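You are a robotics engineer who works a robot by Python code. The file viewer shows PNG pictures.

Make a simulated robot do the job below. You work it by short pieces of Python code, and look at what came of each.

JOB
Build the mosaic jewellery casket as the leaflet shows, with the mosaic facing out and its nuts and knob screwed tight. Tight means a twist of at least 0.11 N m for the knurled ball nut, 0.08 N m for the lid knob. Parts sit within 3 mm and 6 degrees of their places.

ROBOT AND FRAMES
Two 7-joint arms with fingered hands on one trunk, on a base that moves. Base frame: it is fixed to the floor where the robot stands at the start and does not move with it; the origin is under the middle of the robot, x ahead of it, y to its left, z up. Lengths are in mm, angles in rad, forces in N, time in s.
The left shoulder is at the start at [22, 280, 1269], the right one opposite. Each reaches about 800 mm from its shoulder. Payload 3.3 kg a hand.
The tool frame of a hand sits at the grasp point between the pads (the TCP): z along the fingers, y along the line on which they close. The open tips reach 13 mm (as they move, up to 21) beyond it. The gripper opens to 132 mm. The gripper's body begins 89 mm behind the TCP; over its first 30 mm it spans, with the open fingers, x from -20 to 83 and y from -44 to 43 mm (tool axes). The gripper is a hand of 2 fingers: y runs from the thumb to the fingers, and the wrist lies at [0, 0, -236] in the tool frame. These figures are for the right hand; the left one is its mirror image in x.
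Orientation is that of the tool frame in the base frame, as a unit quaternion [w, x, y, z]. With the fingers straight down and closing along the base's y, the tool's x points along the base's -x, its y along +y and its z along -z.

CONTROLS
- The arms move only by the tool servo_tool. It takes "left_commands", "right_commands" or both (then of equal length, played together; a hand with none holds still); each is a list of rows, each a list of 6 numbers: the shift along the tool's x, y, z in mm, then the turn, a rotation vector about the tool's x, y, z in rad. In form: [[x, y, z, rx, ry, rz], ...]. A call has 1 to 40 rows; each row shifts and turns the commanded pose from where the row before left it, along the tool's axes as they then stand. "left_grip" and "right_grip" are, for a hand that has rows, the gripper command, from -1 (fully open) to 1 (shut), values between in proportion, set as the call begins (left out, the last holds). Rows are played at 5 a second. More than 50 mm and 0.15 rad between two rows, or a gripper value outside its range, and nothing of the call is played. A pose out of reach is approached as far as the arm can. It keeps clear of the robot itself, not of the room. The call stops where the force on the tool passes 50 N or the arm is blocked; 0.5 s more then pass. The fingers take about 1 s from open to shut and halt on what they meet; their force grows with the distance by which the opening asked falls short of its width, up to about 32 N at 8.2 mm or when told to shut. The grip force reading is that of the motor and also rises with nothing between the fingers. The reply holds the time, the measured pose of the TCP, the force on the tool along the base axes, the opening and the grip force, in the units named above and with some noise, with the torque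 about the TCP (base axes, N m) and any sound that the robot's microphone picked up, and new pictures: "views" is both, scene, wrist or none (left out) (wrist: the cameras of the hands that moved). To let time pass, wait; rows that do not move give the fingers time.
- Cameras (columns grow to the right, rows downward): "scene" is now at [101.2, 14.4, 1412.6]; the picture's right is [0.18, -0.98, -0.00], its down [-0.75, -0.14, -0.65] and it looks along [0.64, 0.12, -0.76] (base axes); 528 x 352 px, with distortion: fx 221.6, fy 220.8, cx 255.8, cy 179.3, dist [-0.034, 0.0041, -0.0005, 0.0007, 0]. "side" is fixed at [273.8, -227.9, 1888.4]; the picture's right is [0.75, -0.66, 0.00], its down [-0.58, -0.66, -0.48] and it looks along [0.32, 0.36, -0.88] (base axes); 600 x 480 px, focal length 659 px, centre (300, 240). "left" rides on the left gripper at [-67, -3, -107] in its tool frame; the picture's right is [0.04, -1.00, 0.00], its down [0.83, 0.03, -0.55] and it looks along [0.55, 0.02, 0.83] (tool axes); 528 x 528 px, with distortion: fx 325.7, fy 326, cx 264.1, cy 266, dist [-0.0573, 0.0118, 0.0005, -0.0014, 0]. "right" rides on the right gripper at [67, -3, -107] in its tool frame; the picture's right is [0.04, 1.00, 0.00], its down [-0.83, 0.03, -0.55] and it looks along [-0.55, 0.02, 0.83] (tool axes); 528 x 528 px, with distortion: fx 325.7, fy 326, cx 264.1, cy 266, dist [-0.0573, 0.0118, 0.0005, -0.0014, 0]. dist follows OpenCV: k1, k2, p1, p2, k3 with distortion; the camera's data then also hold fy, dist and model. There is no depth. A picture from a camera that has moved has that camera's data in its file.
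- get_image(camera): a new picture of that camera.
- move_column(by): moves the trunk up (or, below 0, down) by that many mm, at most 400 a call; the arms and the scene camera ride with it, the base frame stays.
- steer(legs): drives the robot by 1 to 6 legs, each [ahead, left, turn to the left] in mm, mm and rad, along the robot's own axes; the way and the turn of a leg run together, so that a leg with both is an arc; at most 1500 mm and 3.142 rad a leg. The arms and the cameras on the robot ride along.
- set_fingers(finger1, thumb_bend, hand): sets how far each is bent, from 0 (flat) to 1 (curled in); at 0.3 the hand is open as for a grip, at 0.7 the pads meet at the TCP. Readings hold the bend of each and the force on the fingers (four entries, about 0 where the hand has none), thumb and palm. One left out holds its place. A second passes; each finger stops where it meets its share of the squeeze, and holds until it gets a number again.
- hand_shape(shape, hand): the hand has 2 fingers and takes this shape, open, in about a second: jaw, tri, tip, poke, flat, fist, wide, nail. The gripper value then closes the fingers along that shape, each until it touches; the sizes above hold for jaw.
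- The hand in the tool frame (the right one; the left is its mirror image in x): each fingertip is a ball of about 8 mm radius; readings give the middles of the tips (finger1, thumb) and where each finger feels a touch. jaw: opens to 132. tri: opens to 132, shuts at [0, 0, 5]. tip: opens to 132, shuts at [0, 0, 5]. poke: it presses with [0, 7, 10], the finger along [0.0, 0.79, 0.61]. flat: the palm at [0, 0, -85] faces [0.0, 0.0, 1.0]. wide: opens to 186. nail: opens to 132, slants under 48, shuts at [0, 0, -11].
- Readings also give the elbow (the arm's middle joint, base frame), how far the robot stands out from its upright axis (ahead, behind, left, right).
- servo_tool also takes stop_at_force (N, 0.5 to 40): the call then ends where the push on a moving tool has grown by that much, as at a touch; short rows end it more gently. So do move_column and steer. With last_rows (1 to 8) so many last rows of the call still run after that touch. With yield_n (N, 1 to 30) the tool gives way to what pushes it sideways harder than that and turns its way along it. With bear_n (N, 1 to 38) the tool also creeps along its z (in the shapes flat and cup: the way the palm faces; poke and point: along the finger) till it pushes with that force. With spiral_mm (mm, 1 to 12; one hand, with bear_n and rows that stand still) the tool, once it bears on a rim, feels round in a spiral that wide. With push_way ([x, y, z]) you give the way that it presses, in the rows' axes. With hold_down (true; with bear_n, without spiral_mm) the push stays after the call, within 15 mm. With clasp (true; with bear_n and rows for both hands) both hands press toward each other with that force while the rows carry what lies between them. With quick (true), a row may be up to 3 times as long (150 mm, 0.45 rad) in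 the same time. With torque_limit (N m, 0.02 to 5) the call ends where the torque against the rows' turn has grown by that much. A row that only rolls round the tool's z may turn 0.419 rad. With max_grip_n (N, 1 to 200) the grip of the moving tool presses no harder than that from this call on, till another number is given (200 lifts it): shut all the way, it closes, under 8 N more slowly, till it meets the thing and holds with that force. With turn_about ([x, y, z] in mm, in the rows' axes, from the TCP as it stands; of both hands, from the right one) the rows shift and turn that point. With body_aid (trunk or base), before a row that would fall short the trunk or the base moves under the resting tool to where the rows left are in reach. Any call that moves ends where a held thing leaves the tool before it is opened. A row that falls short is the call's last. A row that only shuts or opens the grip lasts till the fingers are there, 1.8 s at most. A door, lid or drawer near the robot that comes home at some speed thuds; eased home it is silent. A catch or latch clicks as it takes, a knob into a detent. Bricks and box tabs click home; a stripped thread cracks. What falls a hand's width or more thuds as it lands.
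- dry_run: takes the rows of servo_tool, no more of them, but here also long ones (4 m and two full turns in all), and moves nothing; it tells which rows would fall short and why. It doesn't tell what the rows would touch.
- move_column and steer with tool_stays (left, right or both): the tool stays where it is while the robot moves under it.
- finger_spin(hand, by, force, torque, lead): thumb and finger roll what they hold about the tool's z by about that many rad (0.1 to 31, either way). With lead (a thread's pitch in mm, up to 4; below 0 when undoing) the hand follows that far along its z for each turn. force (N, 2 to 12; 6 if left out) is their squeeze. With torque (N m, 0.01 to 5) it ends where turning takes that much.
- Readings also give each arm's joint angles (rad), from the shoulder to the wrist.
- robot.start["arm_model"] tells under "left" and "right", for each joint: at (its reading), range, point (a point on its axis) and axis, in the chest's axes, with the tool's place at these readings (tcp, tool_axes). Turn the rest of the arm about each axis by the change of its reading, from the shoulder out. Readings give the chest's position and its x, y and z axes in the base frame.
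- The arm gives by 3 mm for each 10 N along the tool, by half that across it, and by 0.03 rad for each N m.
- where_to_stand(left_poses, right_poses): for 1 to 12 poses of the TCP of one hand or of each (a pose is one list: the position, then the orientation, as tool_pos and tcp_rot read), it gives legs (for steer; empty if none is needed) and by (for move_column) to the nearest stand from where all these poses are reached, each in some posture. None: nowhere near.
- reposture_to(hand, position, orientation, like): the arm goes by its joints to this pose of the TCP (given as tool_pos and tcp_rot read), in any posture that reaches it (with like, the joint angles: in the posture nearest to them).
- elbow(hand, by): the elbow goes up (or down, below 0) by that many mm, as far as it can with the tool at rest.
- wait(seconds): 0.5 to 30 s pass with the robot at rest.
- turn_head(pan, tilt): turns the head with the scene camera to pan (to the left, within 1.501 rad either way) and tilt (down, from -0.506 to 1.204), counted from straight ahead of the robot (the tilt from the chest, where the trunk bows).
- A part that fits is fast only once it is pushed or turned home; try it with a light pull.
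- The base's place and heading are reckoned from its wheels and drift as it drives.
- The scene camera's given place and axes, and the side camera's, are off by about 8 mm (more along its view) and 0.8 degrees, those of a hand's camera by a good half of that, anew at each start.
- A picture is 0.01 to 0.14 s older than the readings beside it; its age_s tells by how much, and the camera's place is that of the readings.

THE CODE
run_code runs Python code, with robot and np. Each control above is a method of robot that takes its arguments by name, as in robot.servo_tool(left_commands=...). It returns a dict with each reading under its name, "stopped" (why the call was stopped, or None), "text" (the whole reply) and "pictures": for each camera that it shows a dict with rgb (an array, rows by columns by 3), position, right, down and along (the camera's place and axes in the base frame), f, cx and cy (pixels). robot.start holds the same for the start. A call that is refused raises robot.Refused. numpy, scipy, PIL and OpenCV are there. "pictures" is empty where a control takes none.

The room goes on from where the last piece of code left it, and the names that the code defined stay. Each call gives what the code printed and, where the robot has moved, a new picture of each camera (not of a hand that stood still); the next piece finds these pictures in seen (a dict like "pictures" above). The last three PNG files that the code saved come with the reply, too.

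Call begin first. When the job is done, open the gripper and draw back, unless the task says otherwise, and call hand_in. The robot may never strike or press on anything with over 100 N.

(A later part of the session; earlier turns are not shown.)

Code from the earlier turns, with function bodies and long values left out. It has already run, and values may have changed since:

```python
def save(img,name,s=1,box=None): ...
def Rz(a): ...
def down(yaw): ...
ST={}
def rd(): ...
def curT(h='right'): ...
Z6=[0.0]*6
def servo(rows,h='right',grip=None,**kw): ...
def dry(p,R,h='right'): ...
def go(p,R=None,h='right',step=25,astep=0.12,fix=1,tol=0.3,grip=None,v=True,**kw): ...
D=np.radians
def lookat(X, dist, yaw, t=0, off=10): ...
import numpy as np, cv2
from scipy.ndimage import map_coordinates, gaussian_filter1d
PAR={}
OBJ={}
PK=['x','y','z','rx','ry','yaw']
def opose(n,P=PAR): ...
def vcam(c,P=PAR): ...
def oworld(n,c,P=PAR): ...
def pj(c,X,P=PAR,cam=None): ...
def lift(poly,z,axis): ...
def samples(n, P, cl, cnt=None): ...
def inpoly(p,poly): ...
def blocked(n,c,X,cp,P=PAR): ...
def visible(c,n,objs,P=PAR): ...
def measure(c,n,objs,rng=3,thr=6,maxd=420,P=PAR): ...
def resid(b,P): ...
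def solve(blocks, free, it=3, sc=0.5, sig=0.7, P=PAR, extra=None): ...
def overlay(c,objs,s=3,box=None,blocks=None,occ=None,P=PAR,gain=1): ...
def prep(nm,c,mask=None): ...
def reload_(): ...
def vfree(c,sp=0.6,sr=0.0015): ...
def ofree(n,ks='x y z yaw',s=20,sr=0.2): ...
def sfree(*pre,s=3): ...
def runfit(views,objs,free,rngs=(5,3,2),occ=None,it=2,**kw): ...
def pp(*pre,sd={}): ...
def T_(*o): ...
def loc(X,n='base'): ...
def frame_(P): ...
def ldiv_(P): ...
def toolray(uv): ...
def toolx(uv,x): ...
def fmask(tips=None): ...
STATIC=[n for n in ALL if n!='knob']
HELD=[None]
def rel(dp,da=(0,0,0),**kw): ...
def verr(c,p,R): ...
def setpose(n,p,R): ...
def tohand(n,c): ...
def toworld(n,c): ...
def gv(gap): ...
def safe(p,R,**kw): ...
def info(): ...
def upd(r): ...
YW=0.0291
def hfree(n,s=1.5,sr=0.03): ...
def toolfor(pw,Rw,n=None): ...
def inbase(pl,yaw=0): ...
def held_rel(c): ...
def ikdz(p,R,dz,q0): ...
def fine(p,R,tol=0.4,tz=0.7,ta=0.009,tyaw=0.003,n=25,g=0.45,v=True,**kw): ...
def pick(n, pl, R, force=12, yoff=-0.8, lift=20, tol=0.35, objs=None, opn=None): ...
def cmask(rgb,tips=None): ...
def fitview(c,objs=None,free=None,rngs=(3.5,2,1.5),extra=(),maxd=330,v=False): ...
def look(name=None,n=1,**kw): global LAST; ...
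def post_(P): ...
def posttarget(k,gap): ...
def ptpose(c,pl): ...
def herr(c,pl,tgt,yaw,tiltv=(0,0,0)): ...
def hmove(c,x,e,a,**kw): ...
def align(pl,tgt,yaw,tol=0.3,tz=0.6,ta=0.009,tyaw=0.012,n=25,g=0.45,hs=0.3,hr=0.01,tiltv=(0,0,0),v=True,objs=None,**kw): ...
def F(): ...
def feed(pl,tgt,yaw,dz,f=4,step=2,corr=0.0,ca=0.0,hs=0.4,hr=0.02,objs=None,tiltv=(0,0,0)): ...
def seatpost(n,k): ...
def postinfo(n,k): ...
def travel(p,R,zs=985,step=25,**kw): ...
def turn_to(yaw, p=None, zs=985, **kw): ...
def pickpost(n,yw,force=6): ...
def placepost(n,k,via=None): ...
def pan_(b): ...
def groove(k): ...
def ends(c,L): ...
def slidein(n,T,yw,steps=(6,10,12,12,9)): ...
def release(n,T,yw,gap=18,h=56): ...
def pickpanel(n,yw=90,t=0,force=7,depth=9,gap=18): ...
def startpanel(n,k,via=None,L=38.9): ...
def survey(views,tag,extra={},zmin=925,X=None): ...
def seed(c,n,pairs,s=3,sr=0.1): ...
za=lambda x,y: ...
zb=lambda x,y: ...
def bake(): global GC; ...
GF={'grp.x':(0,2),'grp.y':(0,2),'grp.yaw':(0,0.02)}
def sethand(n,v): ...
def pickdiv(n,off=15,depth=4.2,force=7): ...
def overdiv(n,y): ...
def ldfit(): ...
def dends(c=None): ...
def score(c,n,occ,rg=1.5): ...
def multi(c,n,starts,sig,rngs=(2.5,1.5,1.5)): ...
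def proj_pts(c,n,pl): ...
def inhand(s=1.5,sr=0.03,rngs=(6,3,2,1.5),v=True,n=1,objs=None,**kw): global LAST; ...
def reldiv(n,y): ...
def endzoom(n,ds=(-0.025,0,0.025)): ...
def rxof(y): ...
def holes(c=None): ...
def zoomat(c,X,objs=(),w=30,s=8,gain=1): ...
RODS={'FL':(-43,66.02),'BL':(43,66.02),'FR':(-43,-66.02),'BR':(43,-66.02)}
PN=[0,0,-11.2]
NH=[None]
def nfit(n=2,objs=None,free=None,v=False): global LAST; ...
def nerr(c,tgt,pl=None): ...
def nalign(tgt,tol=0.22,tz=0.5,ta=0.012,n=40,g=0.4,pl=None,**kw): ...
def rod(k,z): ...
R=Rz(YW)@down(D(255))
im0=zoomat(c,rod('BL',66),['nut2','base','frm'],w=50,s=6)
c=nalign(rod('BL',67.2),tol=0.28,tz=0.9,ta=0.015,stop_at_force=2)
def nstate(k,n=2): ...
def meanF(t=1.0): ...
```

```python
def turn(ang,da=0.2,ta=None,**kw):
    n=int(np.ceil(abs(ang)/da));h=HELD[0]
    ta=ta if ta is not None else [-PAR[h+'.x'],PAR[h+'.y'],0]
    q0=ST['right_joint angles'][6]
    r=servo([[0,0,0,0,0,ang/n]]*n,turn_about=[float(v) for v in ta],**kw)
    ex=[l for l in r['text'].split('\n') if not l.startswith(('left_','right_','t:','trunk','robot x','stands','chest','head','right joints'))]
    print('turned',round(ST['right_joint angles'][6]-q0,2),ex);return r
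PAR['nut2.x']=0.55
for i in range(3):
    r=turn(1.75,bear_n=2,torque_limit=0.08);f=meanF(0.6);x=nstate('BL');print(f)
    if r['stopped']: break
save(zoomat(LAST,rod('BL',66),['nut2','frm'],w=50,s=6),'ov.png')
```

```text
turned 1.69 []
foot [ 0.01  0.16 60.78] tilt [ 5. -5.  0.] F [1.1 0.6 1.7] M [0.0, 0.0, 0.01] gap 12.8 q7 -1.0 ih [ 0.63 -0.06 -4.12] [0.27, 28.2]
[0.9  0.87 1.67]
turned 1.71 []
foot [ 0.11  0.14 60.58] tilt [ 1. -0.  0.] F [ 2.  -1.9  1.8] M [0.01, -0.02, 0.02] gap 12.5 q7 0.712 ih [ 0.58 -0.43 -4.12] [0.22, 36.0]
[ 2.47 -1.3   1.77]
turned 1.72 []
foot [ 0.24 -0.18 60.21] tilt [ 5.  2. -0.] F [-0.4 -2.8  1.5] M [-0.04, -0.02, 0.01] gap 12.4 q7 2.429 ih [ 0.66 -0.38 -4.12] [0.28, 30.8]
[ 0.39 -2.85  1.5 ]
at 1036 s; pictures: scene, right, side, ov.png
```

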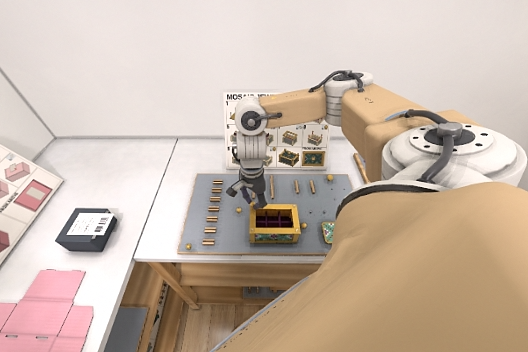

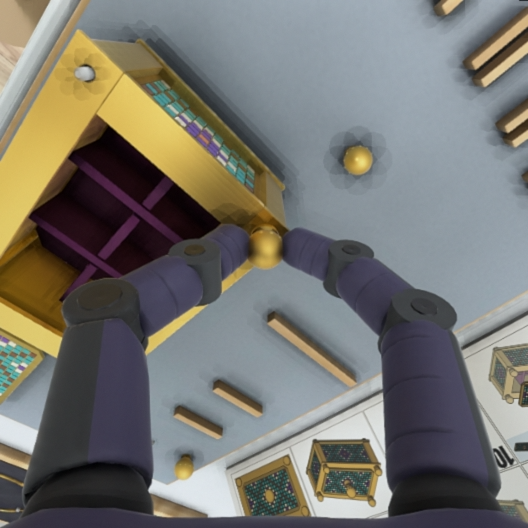

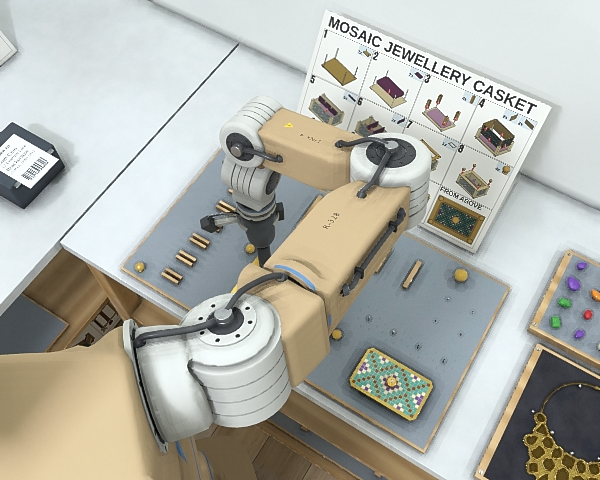

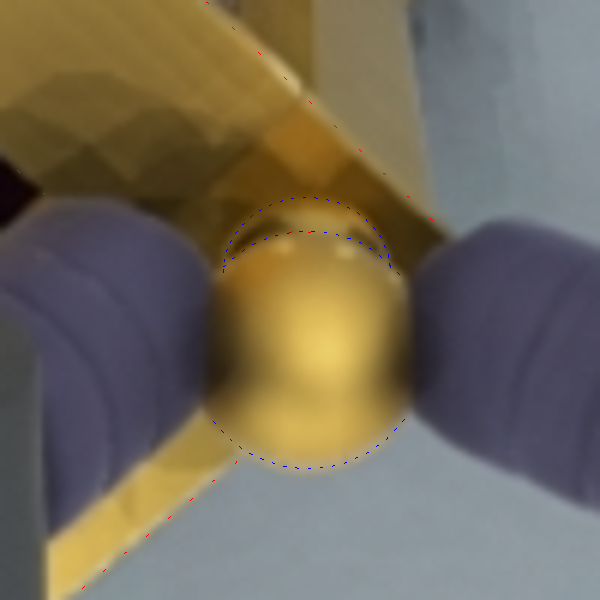

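```python
def mz(n=24):
    v=[];f=[]
    for i in range(n): rd();v.append(ST['right_moment'][2]);f.append(ST['right_force'])
    return float(np.mean(v)),np.mean(f,0)
def letgo(n,k,zf,gap=27,h=11.2):
    servo([Z6]*3,grip=gv(gap),max_grip_n=200);OBJ[n]['hand']=False;HELD[0]=None;setpose(n,rod(k,zf+h),np.eye(3));OBJ[n]['grp']=True
    if n not in STATIC: STATIC.append(n)
def unwind(q=-2.6):
    ang=q-ST['right_joint angles'][6];m=int(np.ceil(abs(ang)/0.4))
    if m: return servo([[0,0,0,0,0,ang/m]]*m)
def regrip(n,force,tol=0.3,dz=0.0):
    p0,R0=curT();yaw=np.arctan2(-R0[1,0],-R0[0,0]);R=down(yaw)
    pT=opose(n)[0]+[0,0,dz]-R@[0,-0.1,5]
    c=fine(pT,R,tol=tol,tz=0.6,tyaw=0.05,ta=0.012,n=30,rngs=(5,4,3,2,1.5));tohand(n,c);NH[0]=[PAR[n+'.'+k] for k in PK]
    m0=mz()[0]
    servo([Z6]*3,grip=1,max_grip_n=force);info();return m0
t0=ST['t'];print(mz(),ST['t']-t0)
letgo('nut2','BL',60.2);print(mz())
rel([0,0,2],step=2);unwind(-2.6);info()
m0=regrip('nut2',16);print(m0,mz());nstate('BL')
def sturn(ang,da=0.15,lead=0.8,**kw):
    n=int(np.ceil(abs(ang)/da));h=HELD[0];q0=ST['right_joint angles'][6]
    r=servo([[0,0,lead*ang/n/6.283,0,0,ang/n]]*n,turn_about=[float(-PAR[h+'.x']),float(PAR[h+'.y']),0.],**kw)
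    ex=[l for l in r['text'].split('\n') if not l.startswith(('left_','right_','t:','trunk','robot x','stands','chest','head','right joints'))]
    m,f=mz();print('turned',round(ST['right_joint angles'][6]-q0,3),'q7',ST['right_joint angles'][6],'Mz',round(m,3),'F',f.round(1),'gap',ST['right_finger_gap'],[e for e in ex if not e.startswith('stopped')]);return r,m
for i in range(3):
    r,m=sturn(1.7,da=0.12,torque_limit=0.06);nstate('BL')
    if r['stopped']: break
save(zoomat(LAST,rod('BL',66),['nut2','frm'],w=50,s=6),'ov.png')
```

```text
(0.010416666666666666, array([-0.27, -2.6 ,  1.56])) 12.299999999999955
(-0.002083333333333334, array([ 0.05,  0.02, -0.02]))
t 1065.3 pos [598.08  51.48 919.2 ] F [-0.89  0.16  0.1 ] gap 28.0 gf 0.1 tips [[0.2, 21.1, 5.8], [-0.1, -22.3, 5.5]] ff [0.0, 0.0, 0.1, 0.0, 0.1, 0.0] q [ 1.65  0.9  -2.2   1.82 -1.01 -0.09 -2.48] []
fine [0.74, 1.01, 0.4, 0.15] [-0.08  0.13  0.3 ] [ 3.1 -3.4  1.8]
t 1080.7 pos [599.12  50.03 917.8 ] F [-1.15  1.06 -1.1 ] gap 13.3 gf 15.8 tips [[0.3, 12.8, 4.1], [-0.2, -12.5, 4.4]] ff [13.1, 0.0, 0.0, 0.1, 14.4, 0.0] q [ 1.65  0.9  -2.19  1.82 -1.01 -0.09 -2.48] [('right_touch', [[-0.5, 8.9, 4.0], [1.2, -7.8, 4.0]])]
-0.00375 (0.018333333333333333, array([-1.2 ,  0.12, -0.08]))
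foot [-0.15 -0.22 59.69] tilt [-0.  0.  0.] F [-0.8  0.5  0.2] M [0.01, 0.03, -0.01] gap 13.3 q7 -2.478 ih [ 0.11  0.14 -4.68] [0.36, 24.6]
turned 1.645 q7 -0.833 Mz 0.017 F [-0.8  1.6  0.1] gap 13.0 []
foot [ 0.15 -0.11 59.72] tilt [ 8.  1. -0.] F [-0.   1.5 -0.5] M [0.01, 0.03, 0.04] gap 13.0 q7 -0.833 ih [ 0.08 -0.03 -4.68] [0.43, 21.5]
turned 1.678 q7 0.845 Mz 0.015 F [-0.6 -1.6 -0.1] gap 12.8 []
foot [ 0.15 -0.01 59.76] tilt [ 6. -7.  0.] F [-1.2 -1.4 -0.2] M [-0.01, -0.01, 0.05] gap 12.8 q7 0.845 ih [-0.02 -0.17 -4.69] [0.27, 33.1]
turned 1.672 q7 2.517 Mz 0.021 F [-1.3 -2.3 -0. ] gap 13.2 []
foot [ 0.15 -0.17 59.84] tilt [-1. -6.  0.] F [-1.5 -1.8  0.1] M [0.0, 0.02, 0.03] gap 13.2 q7 2.517 ih [-0.01 -0.32 -4.69] [0.25, 29.9]
at 1140 s; pictures: scene, right, side, ov.png
```

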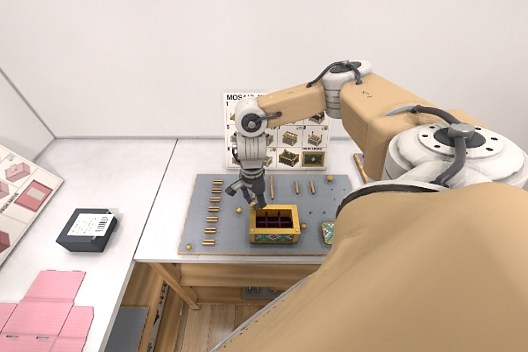

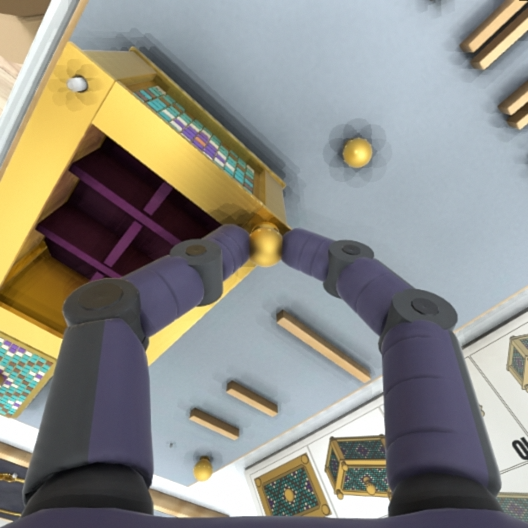

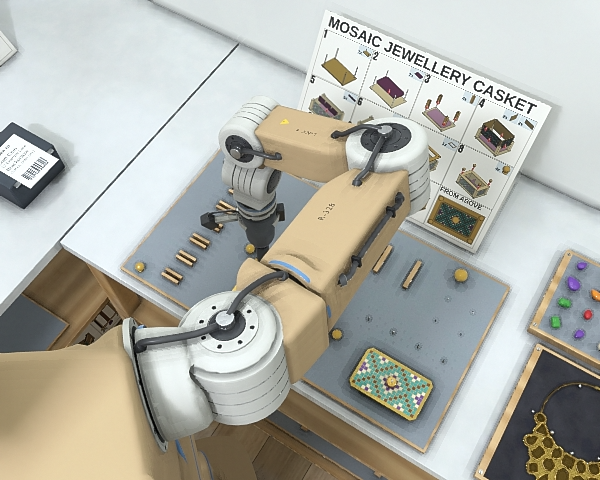

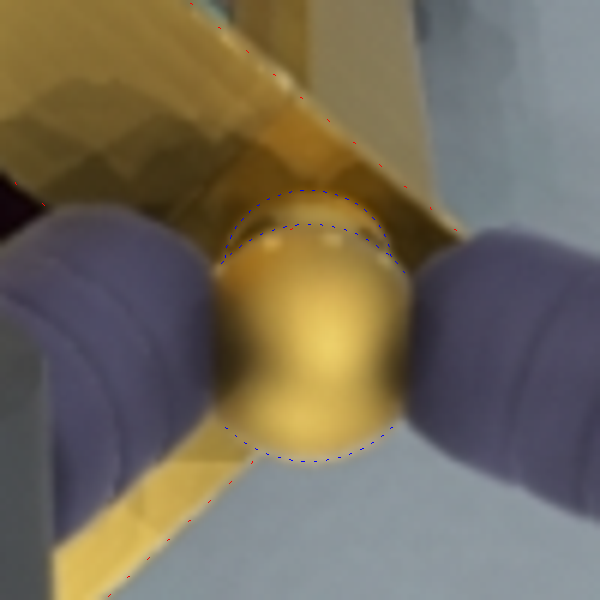

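```python
print(meanF())
r=rel([0,0,1.5],step=0.3,stop_at_force=2.5);f=meanF();x=nstate('BL');print(f)
r=rel([0,0,-1.0 if r['stopped'] else -1.5],step=0.3,stop_at_force=5);f=meanF();x=nstate('BL');print(f)
```

```text
[-0.95 -2.37 -0.2 ]
STOPPED: stopped in row 5 (right hand): the force on the tool changed by as much as was asked; the commanded pose now lies on the row's line, as far along as the tool got
foot [ 0.07 -0.27 59.94] tilt [-2. -5.  0.] F [-0.8  1.3  0.3] M [0.0, 0.02, 0.0] gap 12.8 q7 2.517 ih [-0.16  0.16 -4.7 ] [0.27, 30.9]
[-1.12  0.98  0.28]
foot [ 0.17 -0.26 59.44] tilt [-1. -5.  0.] F [-0.7 -1.5  1.1] M [-0.01, 0.03, 0.01] gap 12.9 q7 2.513 ih [ 0.08  0.09 -4.68] [0.32, 28.2]
[-0.22 -1.61  1.15]
at 1145 s; pictures: scene, side
```

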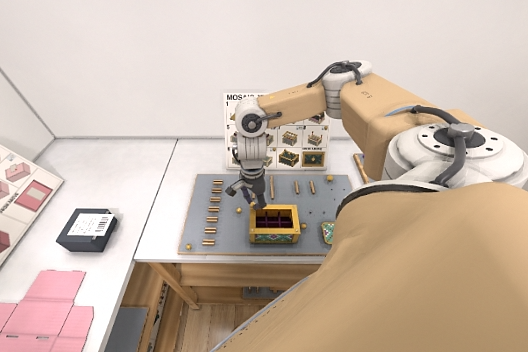

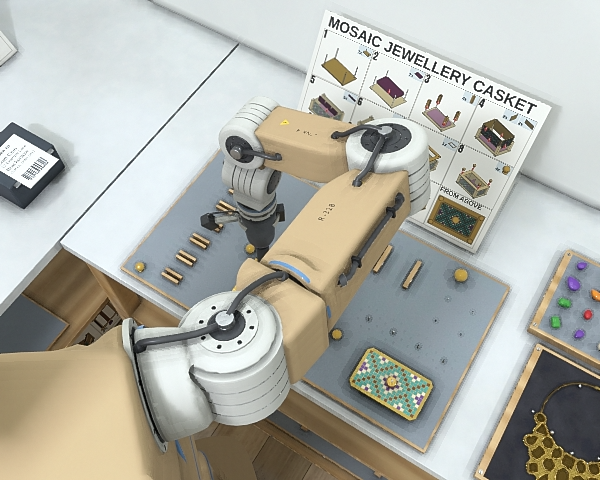

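```python
tot=0
for i in range(4):
    servo([[0,0,-0.7,0,0,0]]);tot+=0.7;f=meanF();x=nstate('BL');print(f)
    if f[2]<-2.0: break
servo([[0,0,tot-0.5,0,0,0]]);print(meanF());x=nstate('BL')
```

```text
foot [ 0.14 -0.24 59.67] tilt [-2. -5.  0.] F [-0.9 -0.2  0.2] M [0.0, -0.01, 0.03] gap 12.9 q7 2.515 ih [-0.07  0.18 -4.7 ] [0.32, 27.0]
[-0.78 -0.41  0.18]
foot [ 0.19 -0.31 59.68] tilt [-0. -6.  0.] F [-2.2 -0.6 -0.1] M [-0.01, 0.01, 0.02] gap 12.9 q7 2.512 ih [-0.08  0.   -4.7 ] [0.33, 29.0]
[-1.95 -1.16 -0.14]
foot [ 0.03 -0.19 60.02] tilt [-1. -5.  0.] F [-1.6 -1.4 -0.2] M [0.04, -0.05, -0.02] gap 12.9 q7 2.515 ih [-0.11 -0.01 -4.7 ] [0.33, 29.7]
[-1.12 -1.83 -0.16]
foot [-0.03 -0.19 60.47] tilt [-2. -4.  0.] F [-1.2  0.4 -3.1] M [0.03, 0.0, 0.02] gap 12.9 q7 2.517 ih [-0.32  0.11 -4.72] [0.27, 27.3]
[-1.26  0.05 -3.07]
[-1.33  0.7   0.04]
foot [ 0.16 -0.37 59.75] tilt [-2. -4.  0.] F [-1.1  1.   0. ] M [0.04, 0.0, 0.01] gap 12.9 q7 2.513 ih [-0.1  0.2 -4.7] [0.37, 25.7]
at 1152 s; pictures: scene, side
```

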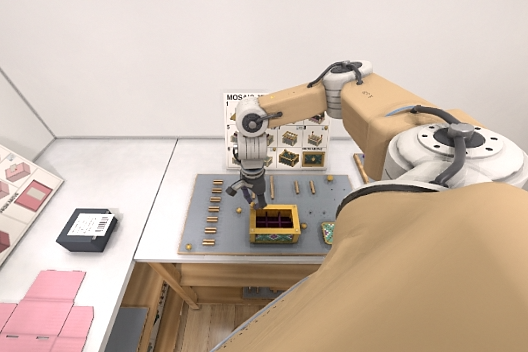

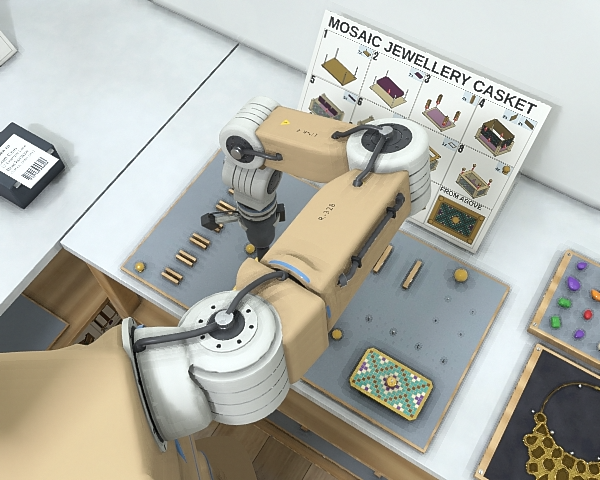

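```python
def mz(n=12):
    v=[];f=[]
    for i in range(n): rd();v.append(ST['right_moment'][2]);f.append(ST['right_force'])
    return float(np.mean(v)),np.mean(f,0)
letgo('nut2','BL',59.5)
rel([0,0,2],step=2);unwind(-2.6)
m0=regrip('nut2',20);print(m0,mz());nstate('BL')
for i in range(3):
    r,m=sturn(1.7,da=0.08,lead=0.7,torque_limit=0.06);nstate('BL')
    if r['stopped'] or m>0.06: break
save(zoomat(LAST,rod('BL',66),['nut2','frm'],w=50,s=6),'ov.png')
```

```text
fine [0.25, 0.85, 0.61, 0.59, 0.61, 0.65, 0.36, 1.33, 0.59, 0.12] [-0.11  0.06  0.44] [6.6 1.  1.7]
t 1169.3 pos [598.65  49.13 917.2 ] F [-0.89  0.16  0.3 ] gap 13.3 gf 19.8 tips [[-0.2, 13.6, 4.0], [-0.2, -13.1, 4.3]] ff [16.8, 0.1, 0.1, 0.0, 17.7, 0.0] q [ 1.6   0.9  -2.16  1.8  -1.01 -0.11 -2.52] [('right_touch', [[-0.1, 7.8, 3.7], [0.0, -7.7, 3.3]])]
-0.005 (0.017499999999999998, array([-1.2 ,  0.29,  0.27]))
foot [-0.11 -0.16 59.06] tilt [-0.  1.  0.] F [-0.6  0.7  0.3] M [0.01, 0.0, 0.04] gap 13.3 q7 -2.515 ih [ 0.19 -0.05 -4.53] [0.43, 21.8]
turned 1.641 q7 -0.874 Mz 0.015 F [-0.1  2.1 -0.2] gap 12.9 []
foot [ 0.34 -0.29 59.13] tilt [ 3.  4. -0.] F [0.5 1.8 0.1] M [-0.01, 0.0, 0.03] gap 12.9 q7 -0.874 ih [ 0.14 -0.23 -4.54] [0.41, 23.4]
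turned 1.682 q7 0.808 Mz 0.025 F [-0.8  1.  -0. ] gap 12.2 []
foot [ 0.09 -0.34 59.72] tilt [13.  1. -0.] F [-0.2  1.1  0.3] M [-0.02, 0.0, 0.04] gap 12.2 q7 0.808 ih [ 0.22  0.09 -4.53] [0.27, 34.0]
turned 1.674 q7 2.482 Mz 0.011 F [-0.7 -2.1  0.1] gap 11.8 []
foot [-0.07 -0.11 59.57] tilt [-1. -9.  0.] F [-1.3 -1.2 -0. ] M [-0.03, 0.01, 0.02] gap 11.8 q7 2.482 ih [ 0.11  0.01 -4.54] [0.38, 23.8]
at 1208 s; pictures: scene, side, ov.png
```

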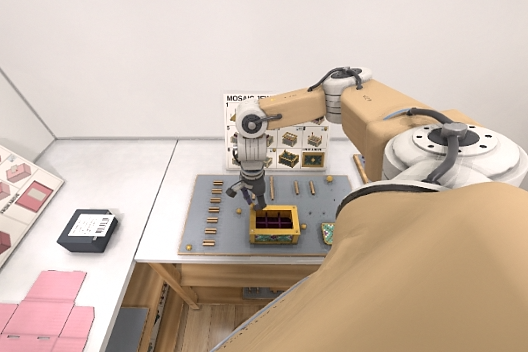

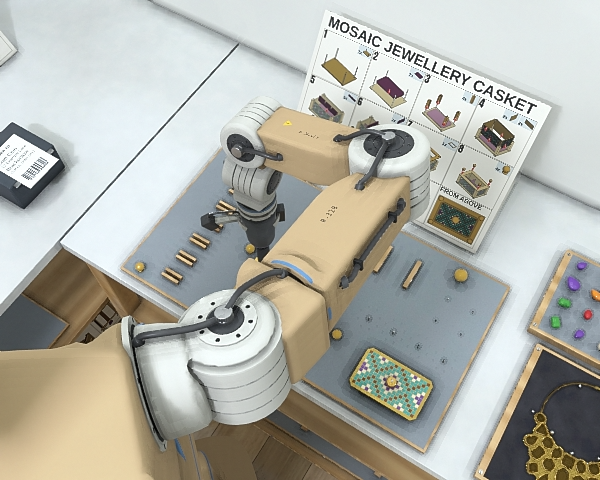

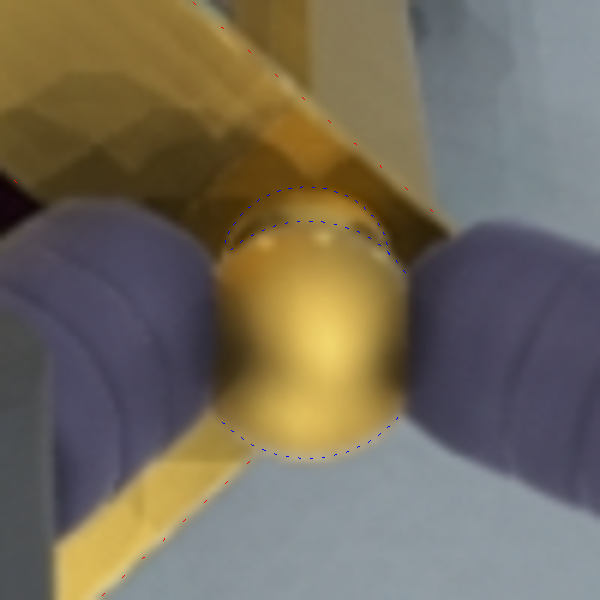

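```python
letgo('nut2','BL',59.5)
rel([0,0,30],step=6)
def nutviews(n,views,tag='q',zmin=925):
    X=opose(n)[0];V=[]
    for i,(dist,yaw,t,off) in enumerate(views):
        p,R=lookat(X,dist,yaw,t,off)
        t_=dry(p,R)['text'].split('\n')[0]
        if 'short' in t_ or p[2]<zmin: print('skip',p,t_[:200]);continue
        go(p,R,fix=0,v=False,step=15,astep=0.1);rd();c=look(n=4,rngs=(5,4,3,2,1.5));V.append(c)
    fr={}
    for c in V: fr.update(vfree(c))
    fr.update(ofree(n,'x y z',s=1))
    B,sd=runfit(V,STATIC,fr,(2.5,1.5,1.5),maxd=330)
    return V
V=nutviews('nut2',[(150,-20,20,12),(150,60,25,12),(150,150,25,12),(150,230,25,12)])
print(loc(opose('nut2')[0]))
save(np.hstack([zoomat(c,opose('nut2')[0]-[0,0,4],['nut2','frm'],w=34,s=6) for c in V]),'ov.png')
```

```text
n 3283 mad px 0.276
[43.   65.83 70.57]
at 1224 s; pictures: scene, right, side, ov.png
```

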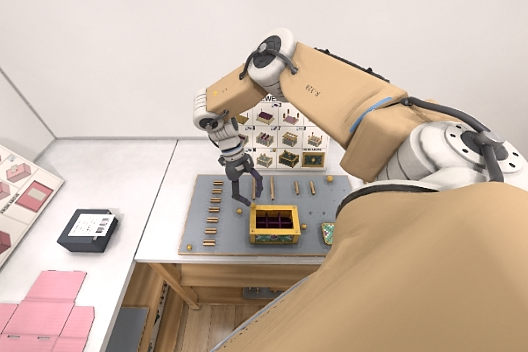

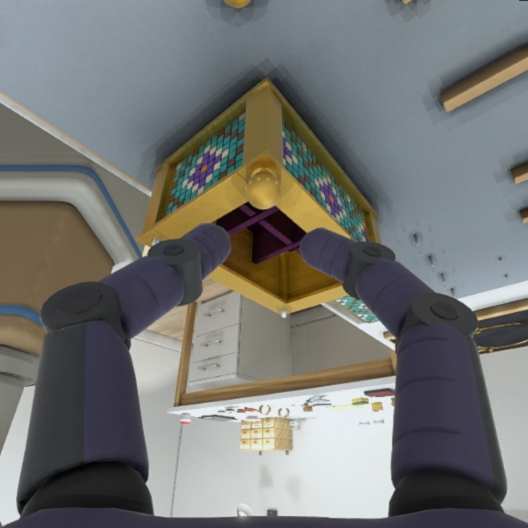

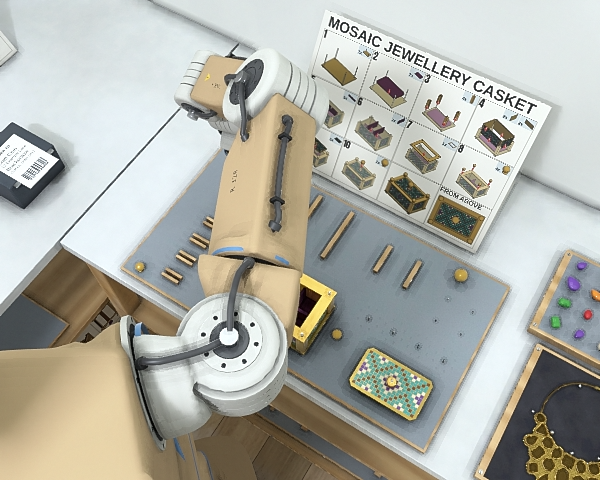

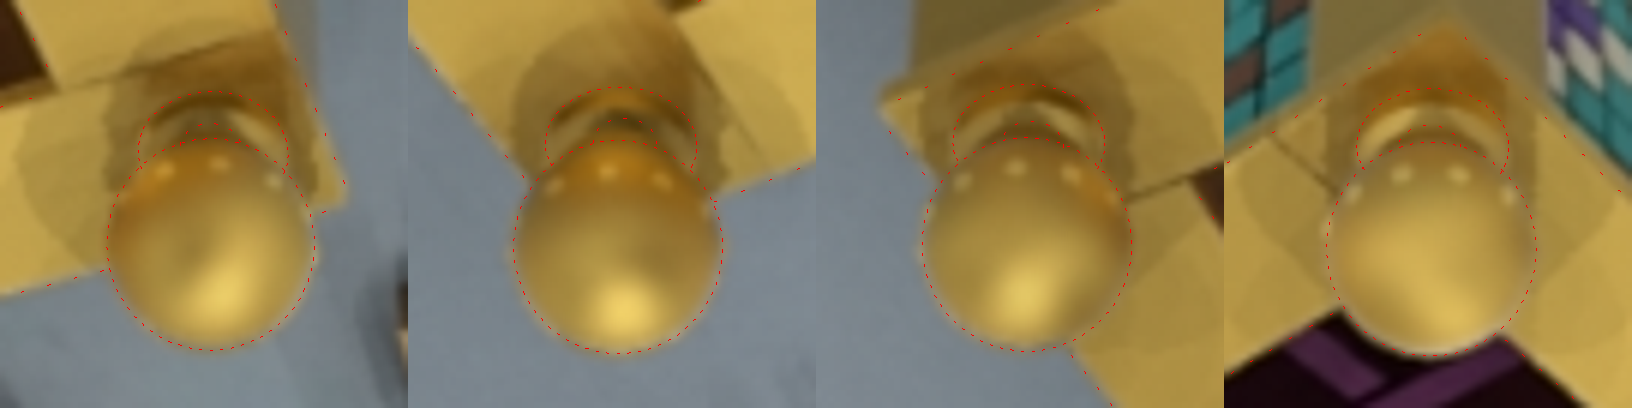

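```python
X=opose('nut2')[0];R=down(D(250))
safe(X+[0,0,30],R,step=10,astep=0.08);c=look(rngs=(5,4,3,2,1.5));e,a=verr(c,X+[0,0,7],R);rel(e,a,step=5,stop_at_force=3)
m0=regrip('nut2',24,dz=0.3);print(m0,mz());nstate('BL')
for i in range(4):
    r,m=sturn(1.25,da=0.06,lead=0.7,torque_limit=0.06);nstate('BL')
    if r['stopped'] or m>0.06: break
save(zoomat(LAST,rod('BL',66),['nut2','frm'],w=50,s=6),'ov.png')
```

```text
fine [1.13, 0.95, 0.12] [-0.11  0.04 -0.01] [-2.1  5.5 -2.1]
t 1236.6 pos [598.33  49.84 917.9 ] F [-1.53  1.18 -0.4 ] gap 12.8 gf 23.7 tips [[0.1, 13.2, 3.6], [-0.4, -13.6, 4.7]] ff [20.3, 0.0, 0.0, 0.0, 22.1, 0.0] q [ 1.68  0.91 -2.19  1.85 -1.03 -0.09 -2.57] [('right_touch', [[-1.2, 8.7, 4.2], [0.6, -6.7, 3.6]])]
-2.8912057932946783e-19 (0.019166666666666665, array([-2.38,  1.17,  0.17]))
foot [-0.38 -0.27 58.63] tilt [ 0. -0.  0.] F [-1.4  1.9 -0.1] M [-0.01, 0.01, 0.05] gap 12.8 q7 -2.571 ih [ 0.06  0.18 -5.31] [0.47, 9.5]
turned 1.21 q7 -1.361 Mz 0.012 F [ 1.1  2.2 -0.1] gap 12.2 []
foot [ 0.76 -0.22 59.06] tilt [-10.   1.   0.] F [2.3 1.7 0.1] M [0.05, -0.07, 0.02] gap 12.2 q7 -1.361 ih [-0.13 -0.   -5.33] [0.3, 23.5]
turned 1.248 q7 -0.113 Mz 0.015 F [ 1.9  3.4 -0.1] gap 12.4 []
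foot [ 0.5  -0.45 58.73] tilt [-9.  4.  0.] F [3.1 2.3 0.4] M [0.01, -0.04, 0.01] gap 12.4 q7 -0.113 ih [ 0.   -0.06 -5.32] [0.3, 17.0]
turned 1.218 q7 1.105 Mz 0.043 F [ 2.6  0.4 -0.1] gap 12.2 []
foot [ 0.3  -0.26 59.03] tilt [ 3. 10. -0.] F [ 3.  -0.3 -0.2] M [0.02, -0.02, 0.04] gap 12.2 q7 1.105 ih [-0.01 -0.   -5.32] [0.22, 27.3]
turned 1.244 q7 2.349 Mz 0.109 F [ 0.6 -1.8  0. ] gap 12.1 []
foot [ 0.21 -0.59 59.04] tilt [ 1.  3. -0.] F [-0.6 -2.  -0.2] M [0.0, 0.0, 0.07] gap 12.1 q7 2.349 ih [ 0.05  0.16 -5.31] [0.32, 28.7]
at 1286 s; pictures: scene, right, side, ov.png
```

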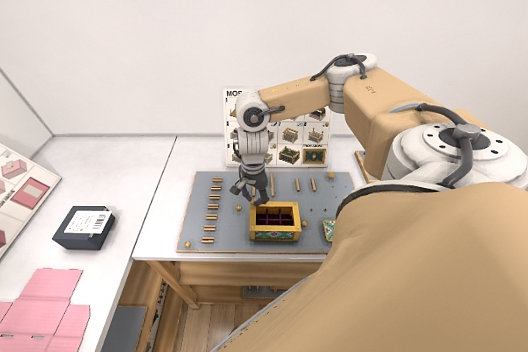

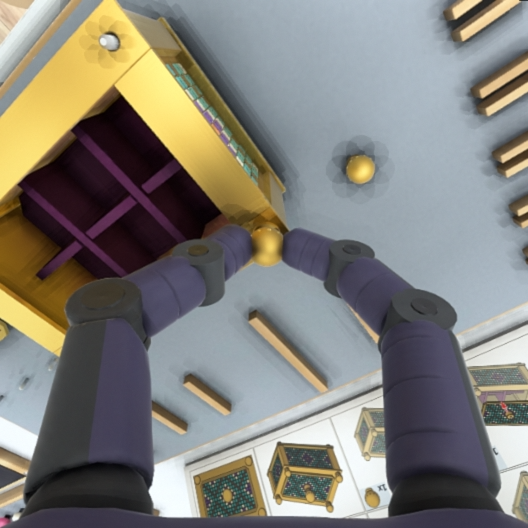

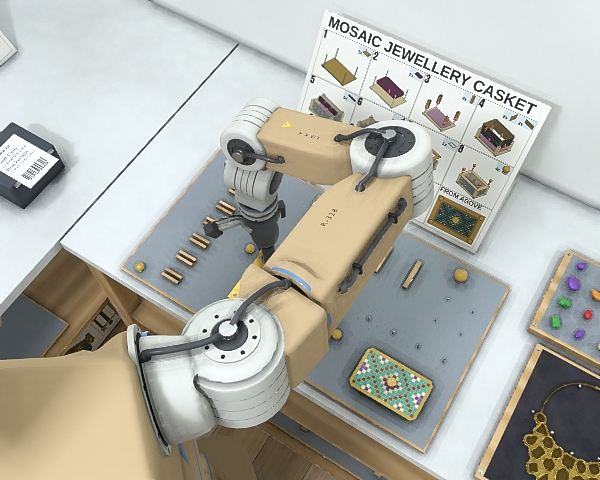

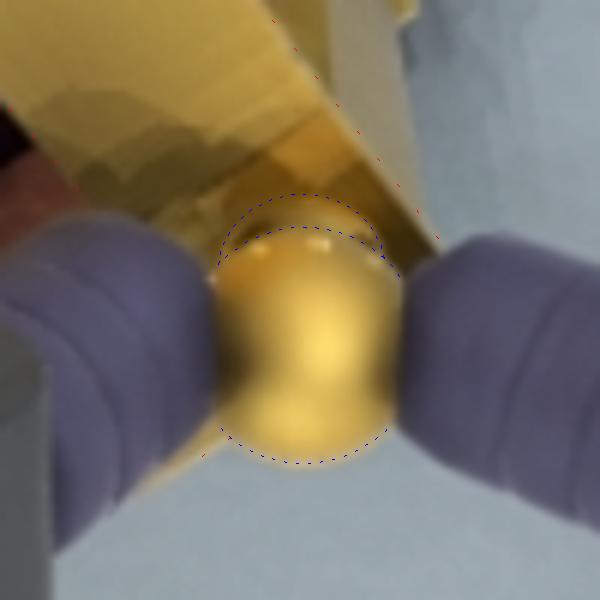

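```python
print(mz(20))
for i in range(2):
    r,m=sturn(0.27,da=0.05,lead=0.0,torque_limit=0.08)
    if m>0.148: break
print(mz(20));info();nstate('BL')
save(zoomat(LAST,rod('BL',66),['nut2','frm'],w=50,s=6),'ov.png')
```

```text
(0.101, array([ 0.46, -1.8 , -0.  ]))
turned 0.266 q7 2.615 Mz 0.079 F [ 1.4 -0.   0.1] gap 12.0 []
turned 0.267 q7 2.882 Mz 0.108 F [-1.   1.5  0.2] gap 11.4 []
(0.1095, array([-0.71,  1.51, -0.  ]))
t 1322.8 pos [598.42  50.13 918.2 ] F [-0.84  1.39  0.6 ] gap 11.4 gf 24.3 tips [[0.1, 13.2, 3.6], [-0.7, -11.4, 4.2]] ff [22.5, 0.0, 0.0, 0.0, 22.2, 0.0] q [ 1.34  0.99 -1.65  1.82 -1.33 -0.2   2.88] [('right_touch', [[-0.5, 7.6, 3.9], [0.1, -7.1, 3.5]])]
foot [-0.16  0.35 59.65] tilt [ 2. -1.  0.] F [-0.7  1.2 -0.1] M [0.01, 0.03, 0.11] gap 11.4 q7 2.882 ih [ 0.19  0.15 -5.3 ] [0.68, 14.0]
at 1323 s; pictures: scene, right, side, ov.png
```

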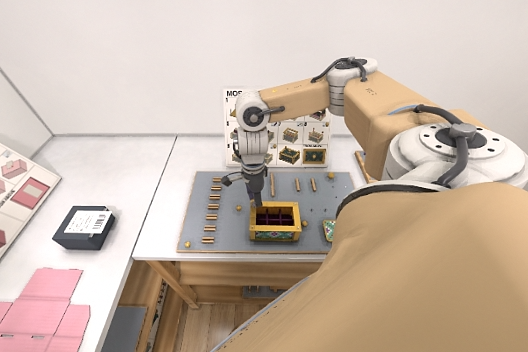

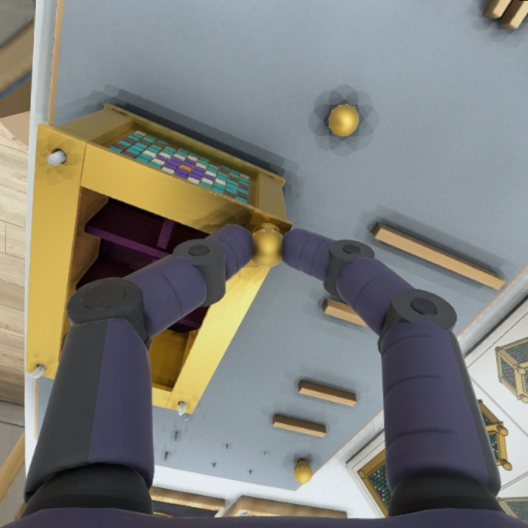

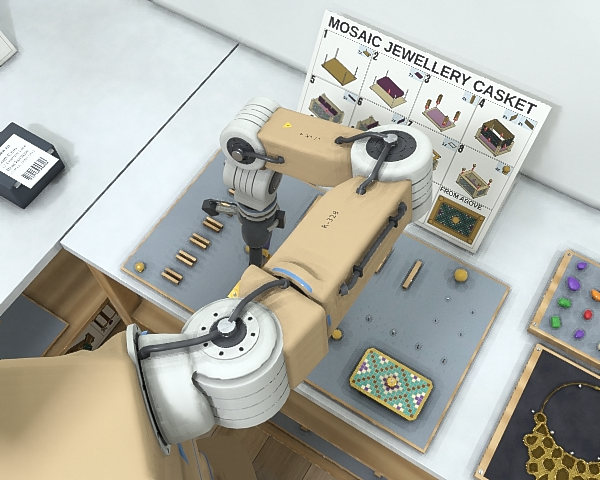

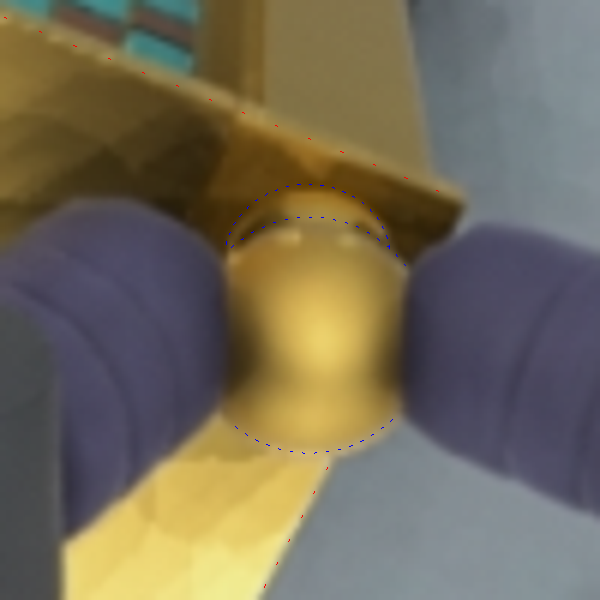

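```python
print(GF)
c=look(n=4,rngs=(8,6,4,3,2,1.5),free=GF,v=True);print([round(PAR['grp.'+k],4) for k in('x','y','yaw')])
save(overlay(c,[o for o in STATIC if o!='mat']+['nut2'],s=2),'ov.png')
```

```text
{'grp.x': (0, 2), 'grp.y': (0, 2), 'grp.yaw': (0, 0.02)}
{'base': (56, 0.38), 'nut3': (74, 0.2), 'mat': (70, 0.27), 'pad': (16, 0.72), 'post1': (119, 0.46), 'post2': (118, 0.44), 'post4': (34, 0.2), 'sp1': (26, 0.38), 'ld': (15, 0.29), 'sd1': (18, 0.99), 'sd2': (22, 0.43), 'frm': (288, 0.28)} corr [ 1.09 -0.81  0.15  1.08  2.16  6.72]
[1.443, -1.0725, -0.0096]
at 1323 s; pictures: ov.png
```

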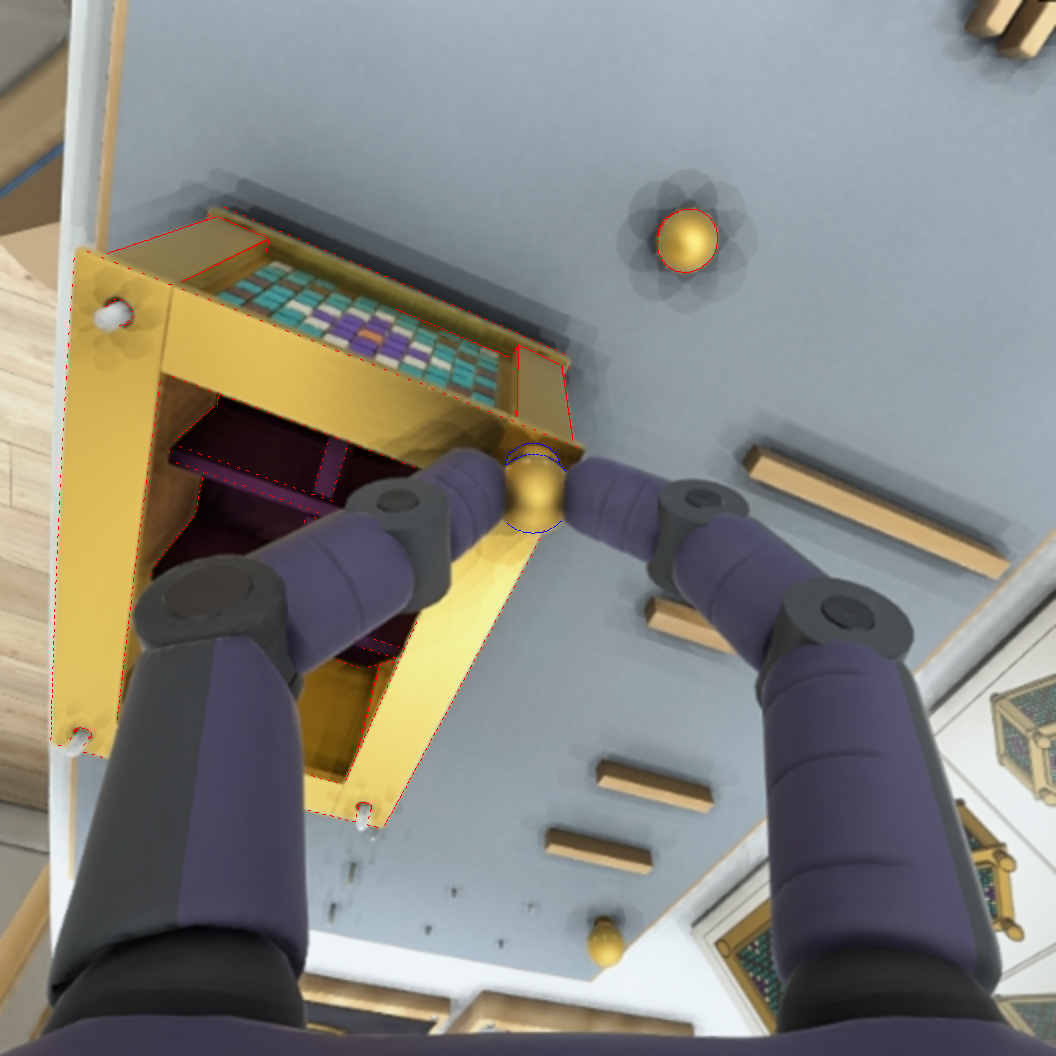

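```python
PAR['grp.x']=PAR['grp.y']=PAR['grp.yaw']=0.
letgo('nut2','BL',59.2)
rel([0,0,30],step=6)
PAR['grp.x'],PAR['grp.y'],PAR['grp.yaw']=1.4,-1.07,-0.0096
def nutviews(n,views,zmin=925,extra={},X=None):
    X=oworld(n,None)[0] if X is None else X;V=[]
    for i,(dist,yaw,t,off) in enumerate(views):
        p,R=lookat(X,dist,yaw,t,off)
        t_=dry(p,R)['text'].split('\n')[0]
        if 'short' in t_ or p[2]<zmin: print('skip',p,t_[:200]);continue
        go(p,R,fix=0,v=False,step=15,astep=0.1);rd();c=look(n=4,rngs=(5,4,3,2,1.5));V.append(c)
    fr={}
    for c in V: fr.update(vfree(c))
    fr.update(ofree(n,'x y z',s=1));fr.update(GF);fr.update(extra)
    B,sd=runfit(V,STATIC,fr,(3,2,1.5,1.5),maxd=330);bake()
    return V
V=nutviews('nut2',[(170,-20,10,12),(170,60,15,12),(170,150,15,12),(170,230,15,12)],extra=ofree('frm','x y z yaw',s=0.5,sr=0.005))
print(loc(opose('nut2')[0]),loc(opose('frm')[0]),PAR['frm.yaw']-PAR['base.yaw']);pp('base')
def phase(c,n,r=7.95,span=0.85):
    p=oworld(n,c)[0];cp=vcam(c)[0];a0=np.arctan2(cp[1]-p[1],cp[0]-p[0]);a=a0+np.linspace(-span,span,140)
    best=None
    for dz in(-0.6,-0.3,0,0.3,0.6):
        uv=pj(c,p+np.c_[r*np.cos(a),r*np.sin(a),dz+0*a]).astype(np.float32)
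        v=cv2.remap(c['rgb'].astype(np.float32),uv[None,:,0],uv[None,:,1],cv2.INTER_CUBIC)[0].sum(1)
        v=v-gaussian_filter1d(v,16,mode='nearest');w=np.hanning(len(a))**0.5;z=(v*w*np.exp(12j*a)).sum()/w.sum()
        if best is None or abs(z)>abs(best): best=z
    return round(float(np.angle(best)/12%(np.pi/6)),3),round(float(abs(best)),1)
print([phase(c,'nut2') for c in V])
```

```text
n 3716 mad px 0.24
grp 0.7954977700510509 -0.5784244799295376 -0.013378623345186998
[42.9  65.87 70.37] [-0.36 -0.24 59.39] -2.624203105827151e-05
base x=558.09 y=-18.11 z=842.49 rx=0.0000 ry=0.0000 yaw=0.0156
[(0.11, 18.8), (0.148, 15.3), (0.14, 15.7), (0.107, 21.2)]
at 1340 s; pictures: scene, right, side
```

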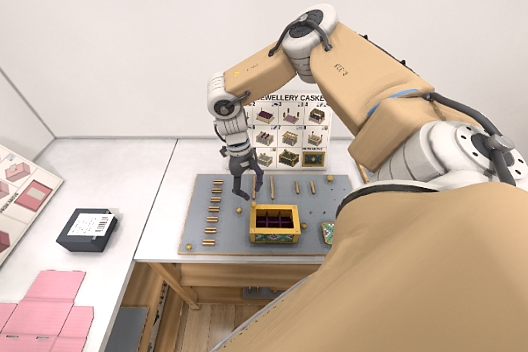

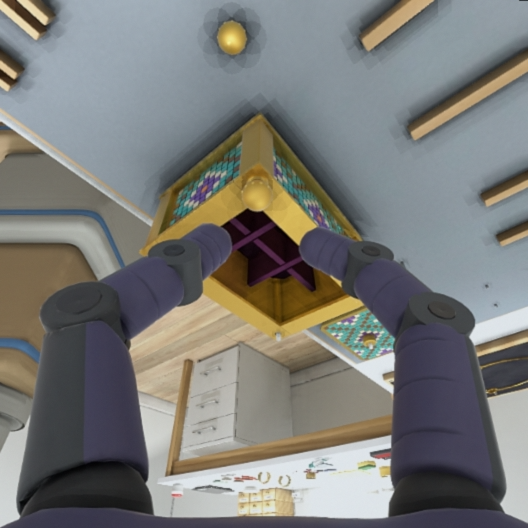

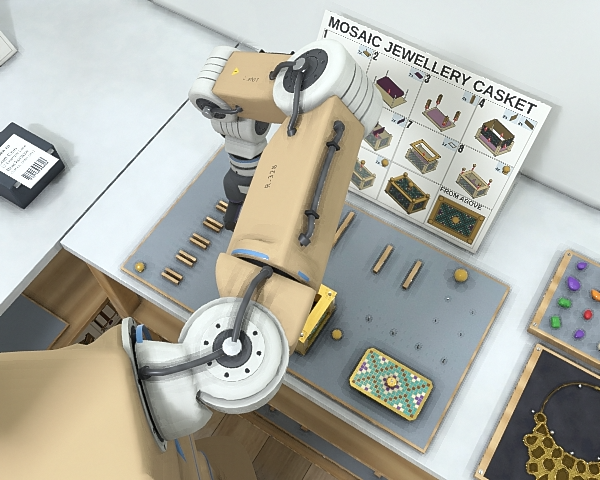

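```python
def gonut(n,yaw=200):
    X=opose(n)[0];R=down(D(yaw))
    safe(X+[0,0,32],R,step=10,astep=0.08);c=look(rngs=(5,4,3,2,1.5));e,a=verr(c,X+[0,0,7],R);rel(e,a,step=5,stop_at_force=3)
gonut('nut2',200)
m0=regrip('nut2',200,dz=0.0);print(m0,mz());nstate('BL',3);print(phase(LAST,'nut2'))
for i in range(6):
    r,m=sturn(0.15,da=0.05,lead=0.0,torque_limit=0.15);nfit(n=3);print('   phase',phase(LAST,'nut2'),'gf',ST['right_grasp_force'],ST['right_fingertips'])
    if m>0.145: break
save(zoomat(LAST,rod('BL',66),['nut2','frm'],w=50,s=6),'ov.png')
```

```text
fine [1.39, 0.62, 0.43, 0.35, 0.12] [-0.06 -0.1  -0.1 ] [-2.1 -2.6  0.9]
t 1353.0 pos [599.71  49.55 917.3 ] F [-0.54 -0.05 -0.6 ] gap 11.1 gf 31.8 tips [[0.0, 11.8, 5.7], [0.0, -12.5, 4.2]] ff [29.9, 0.1, 0.1, 0.1, 30.6, 0.0] q [ 1.58  0.91 -2.13  1.8  -1.03 -0.11 -1.75] [('right_touch', [[0.4, 7.6, 5.4], [0.6, -7.2, 3.6]])]
0.005833333333333332 (0.015833333333333335, array([-0.94,  1.62, -0.02]))
foot [-0.07 -0.47 58.51] tilt [ 0.  1. -0.] F [-0.8  1.5  0.4] M [-0.05, -0.04, 0.04] gap 11.1 q7 -1.747 ih [ 0.15  0.17 -5.1 ] [0.62, 9.7]
(0.128, 16.0)
turned 0.138 q7 -1.609 Mz 0.122 F [-0.9  0.9 -0.3] gap 11.1 []
   phase (0.033, 19.4) gf 31.5 [[0.0, 11.8, 5.7], [-0.4, -13.3, 3.5]]
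turned 0.148 q7 -1.461 Mz 0.146 F [-1.1  0.8 -0.2] gap 11.1 []
   phase (0.401, 20.1) gf 32.0 [[0.0, 11.8, 5.7], [0.2, -13.6, 4.9]]
at 1373 s; pictures: scene, right, side, ov.png
```

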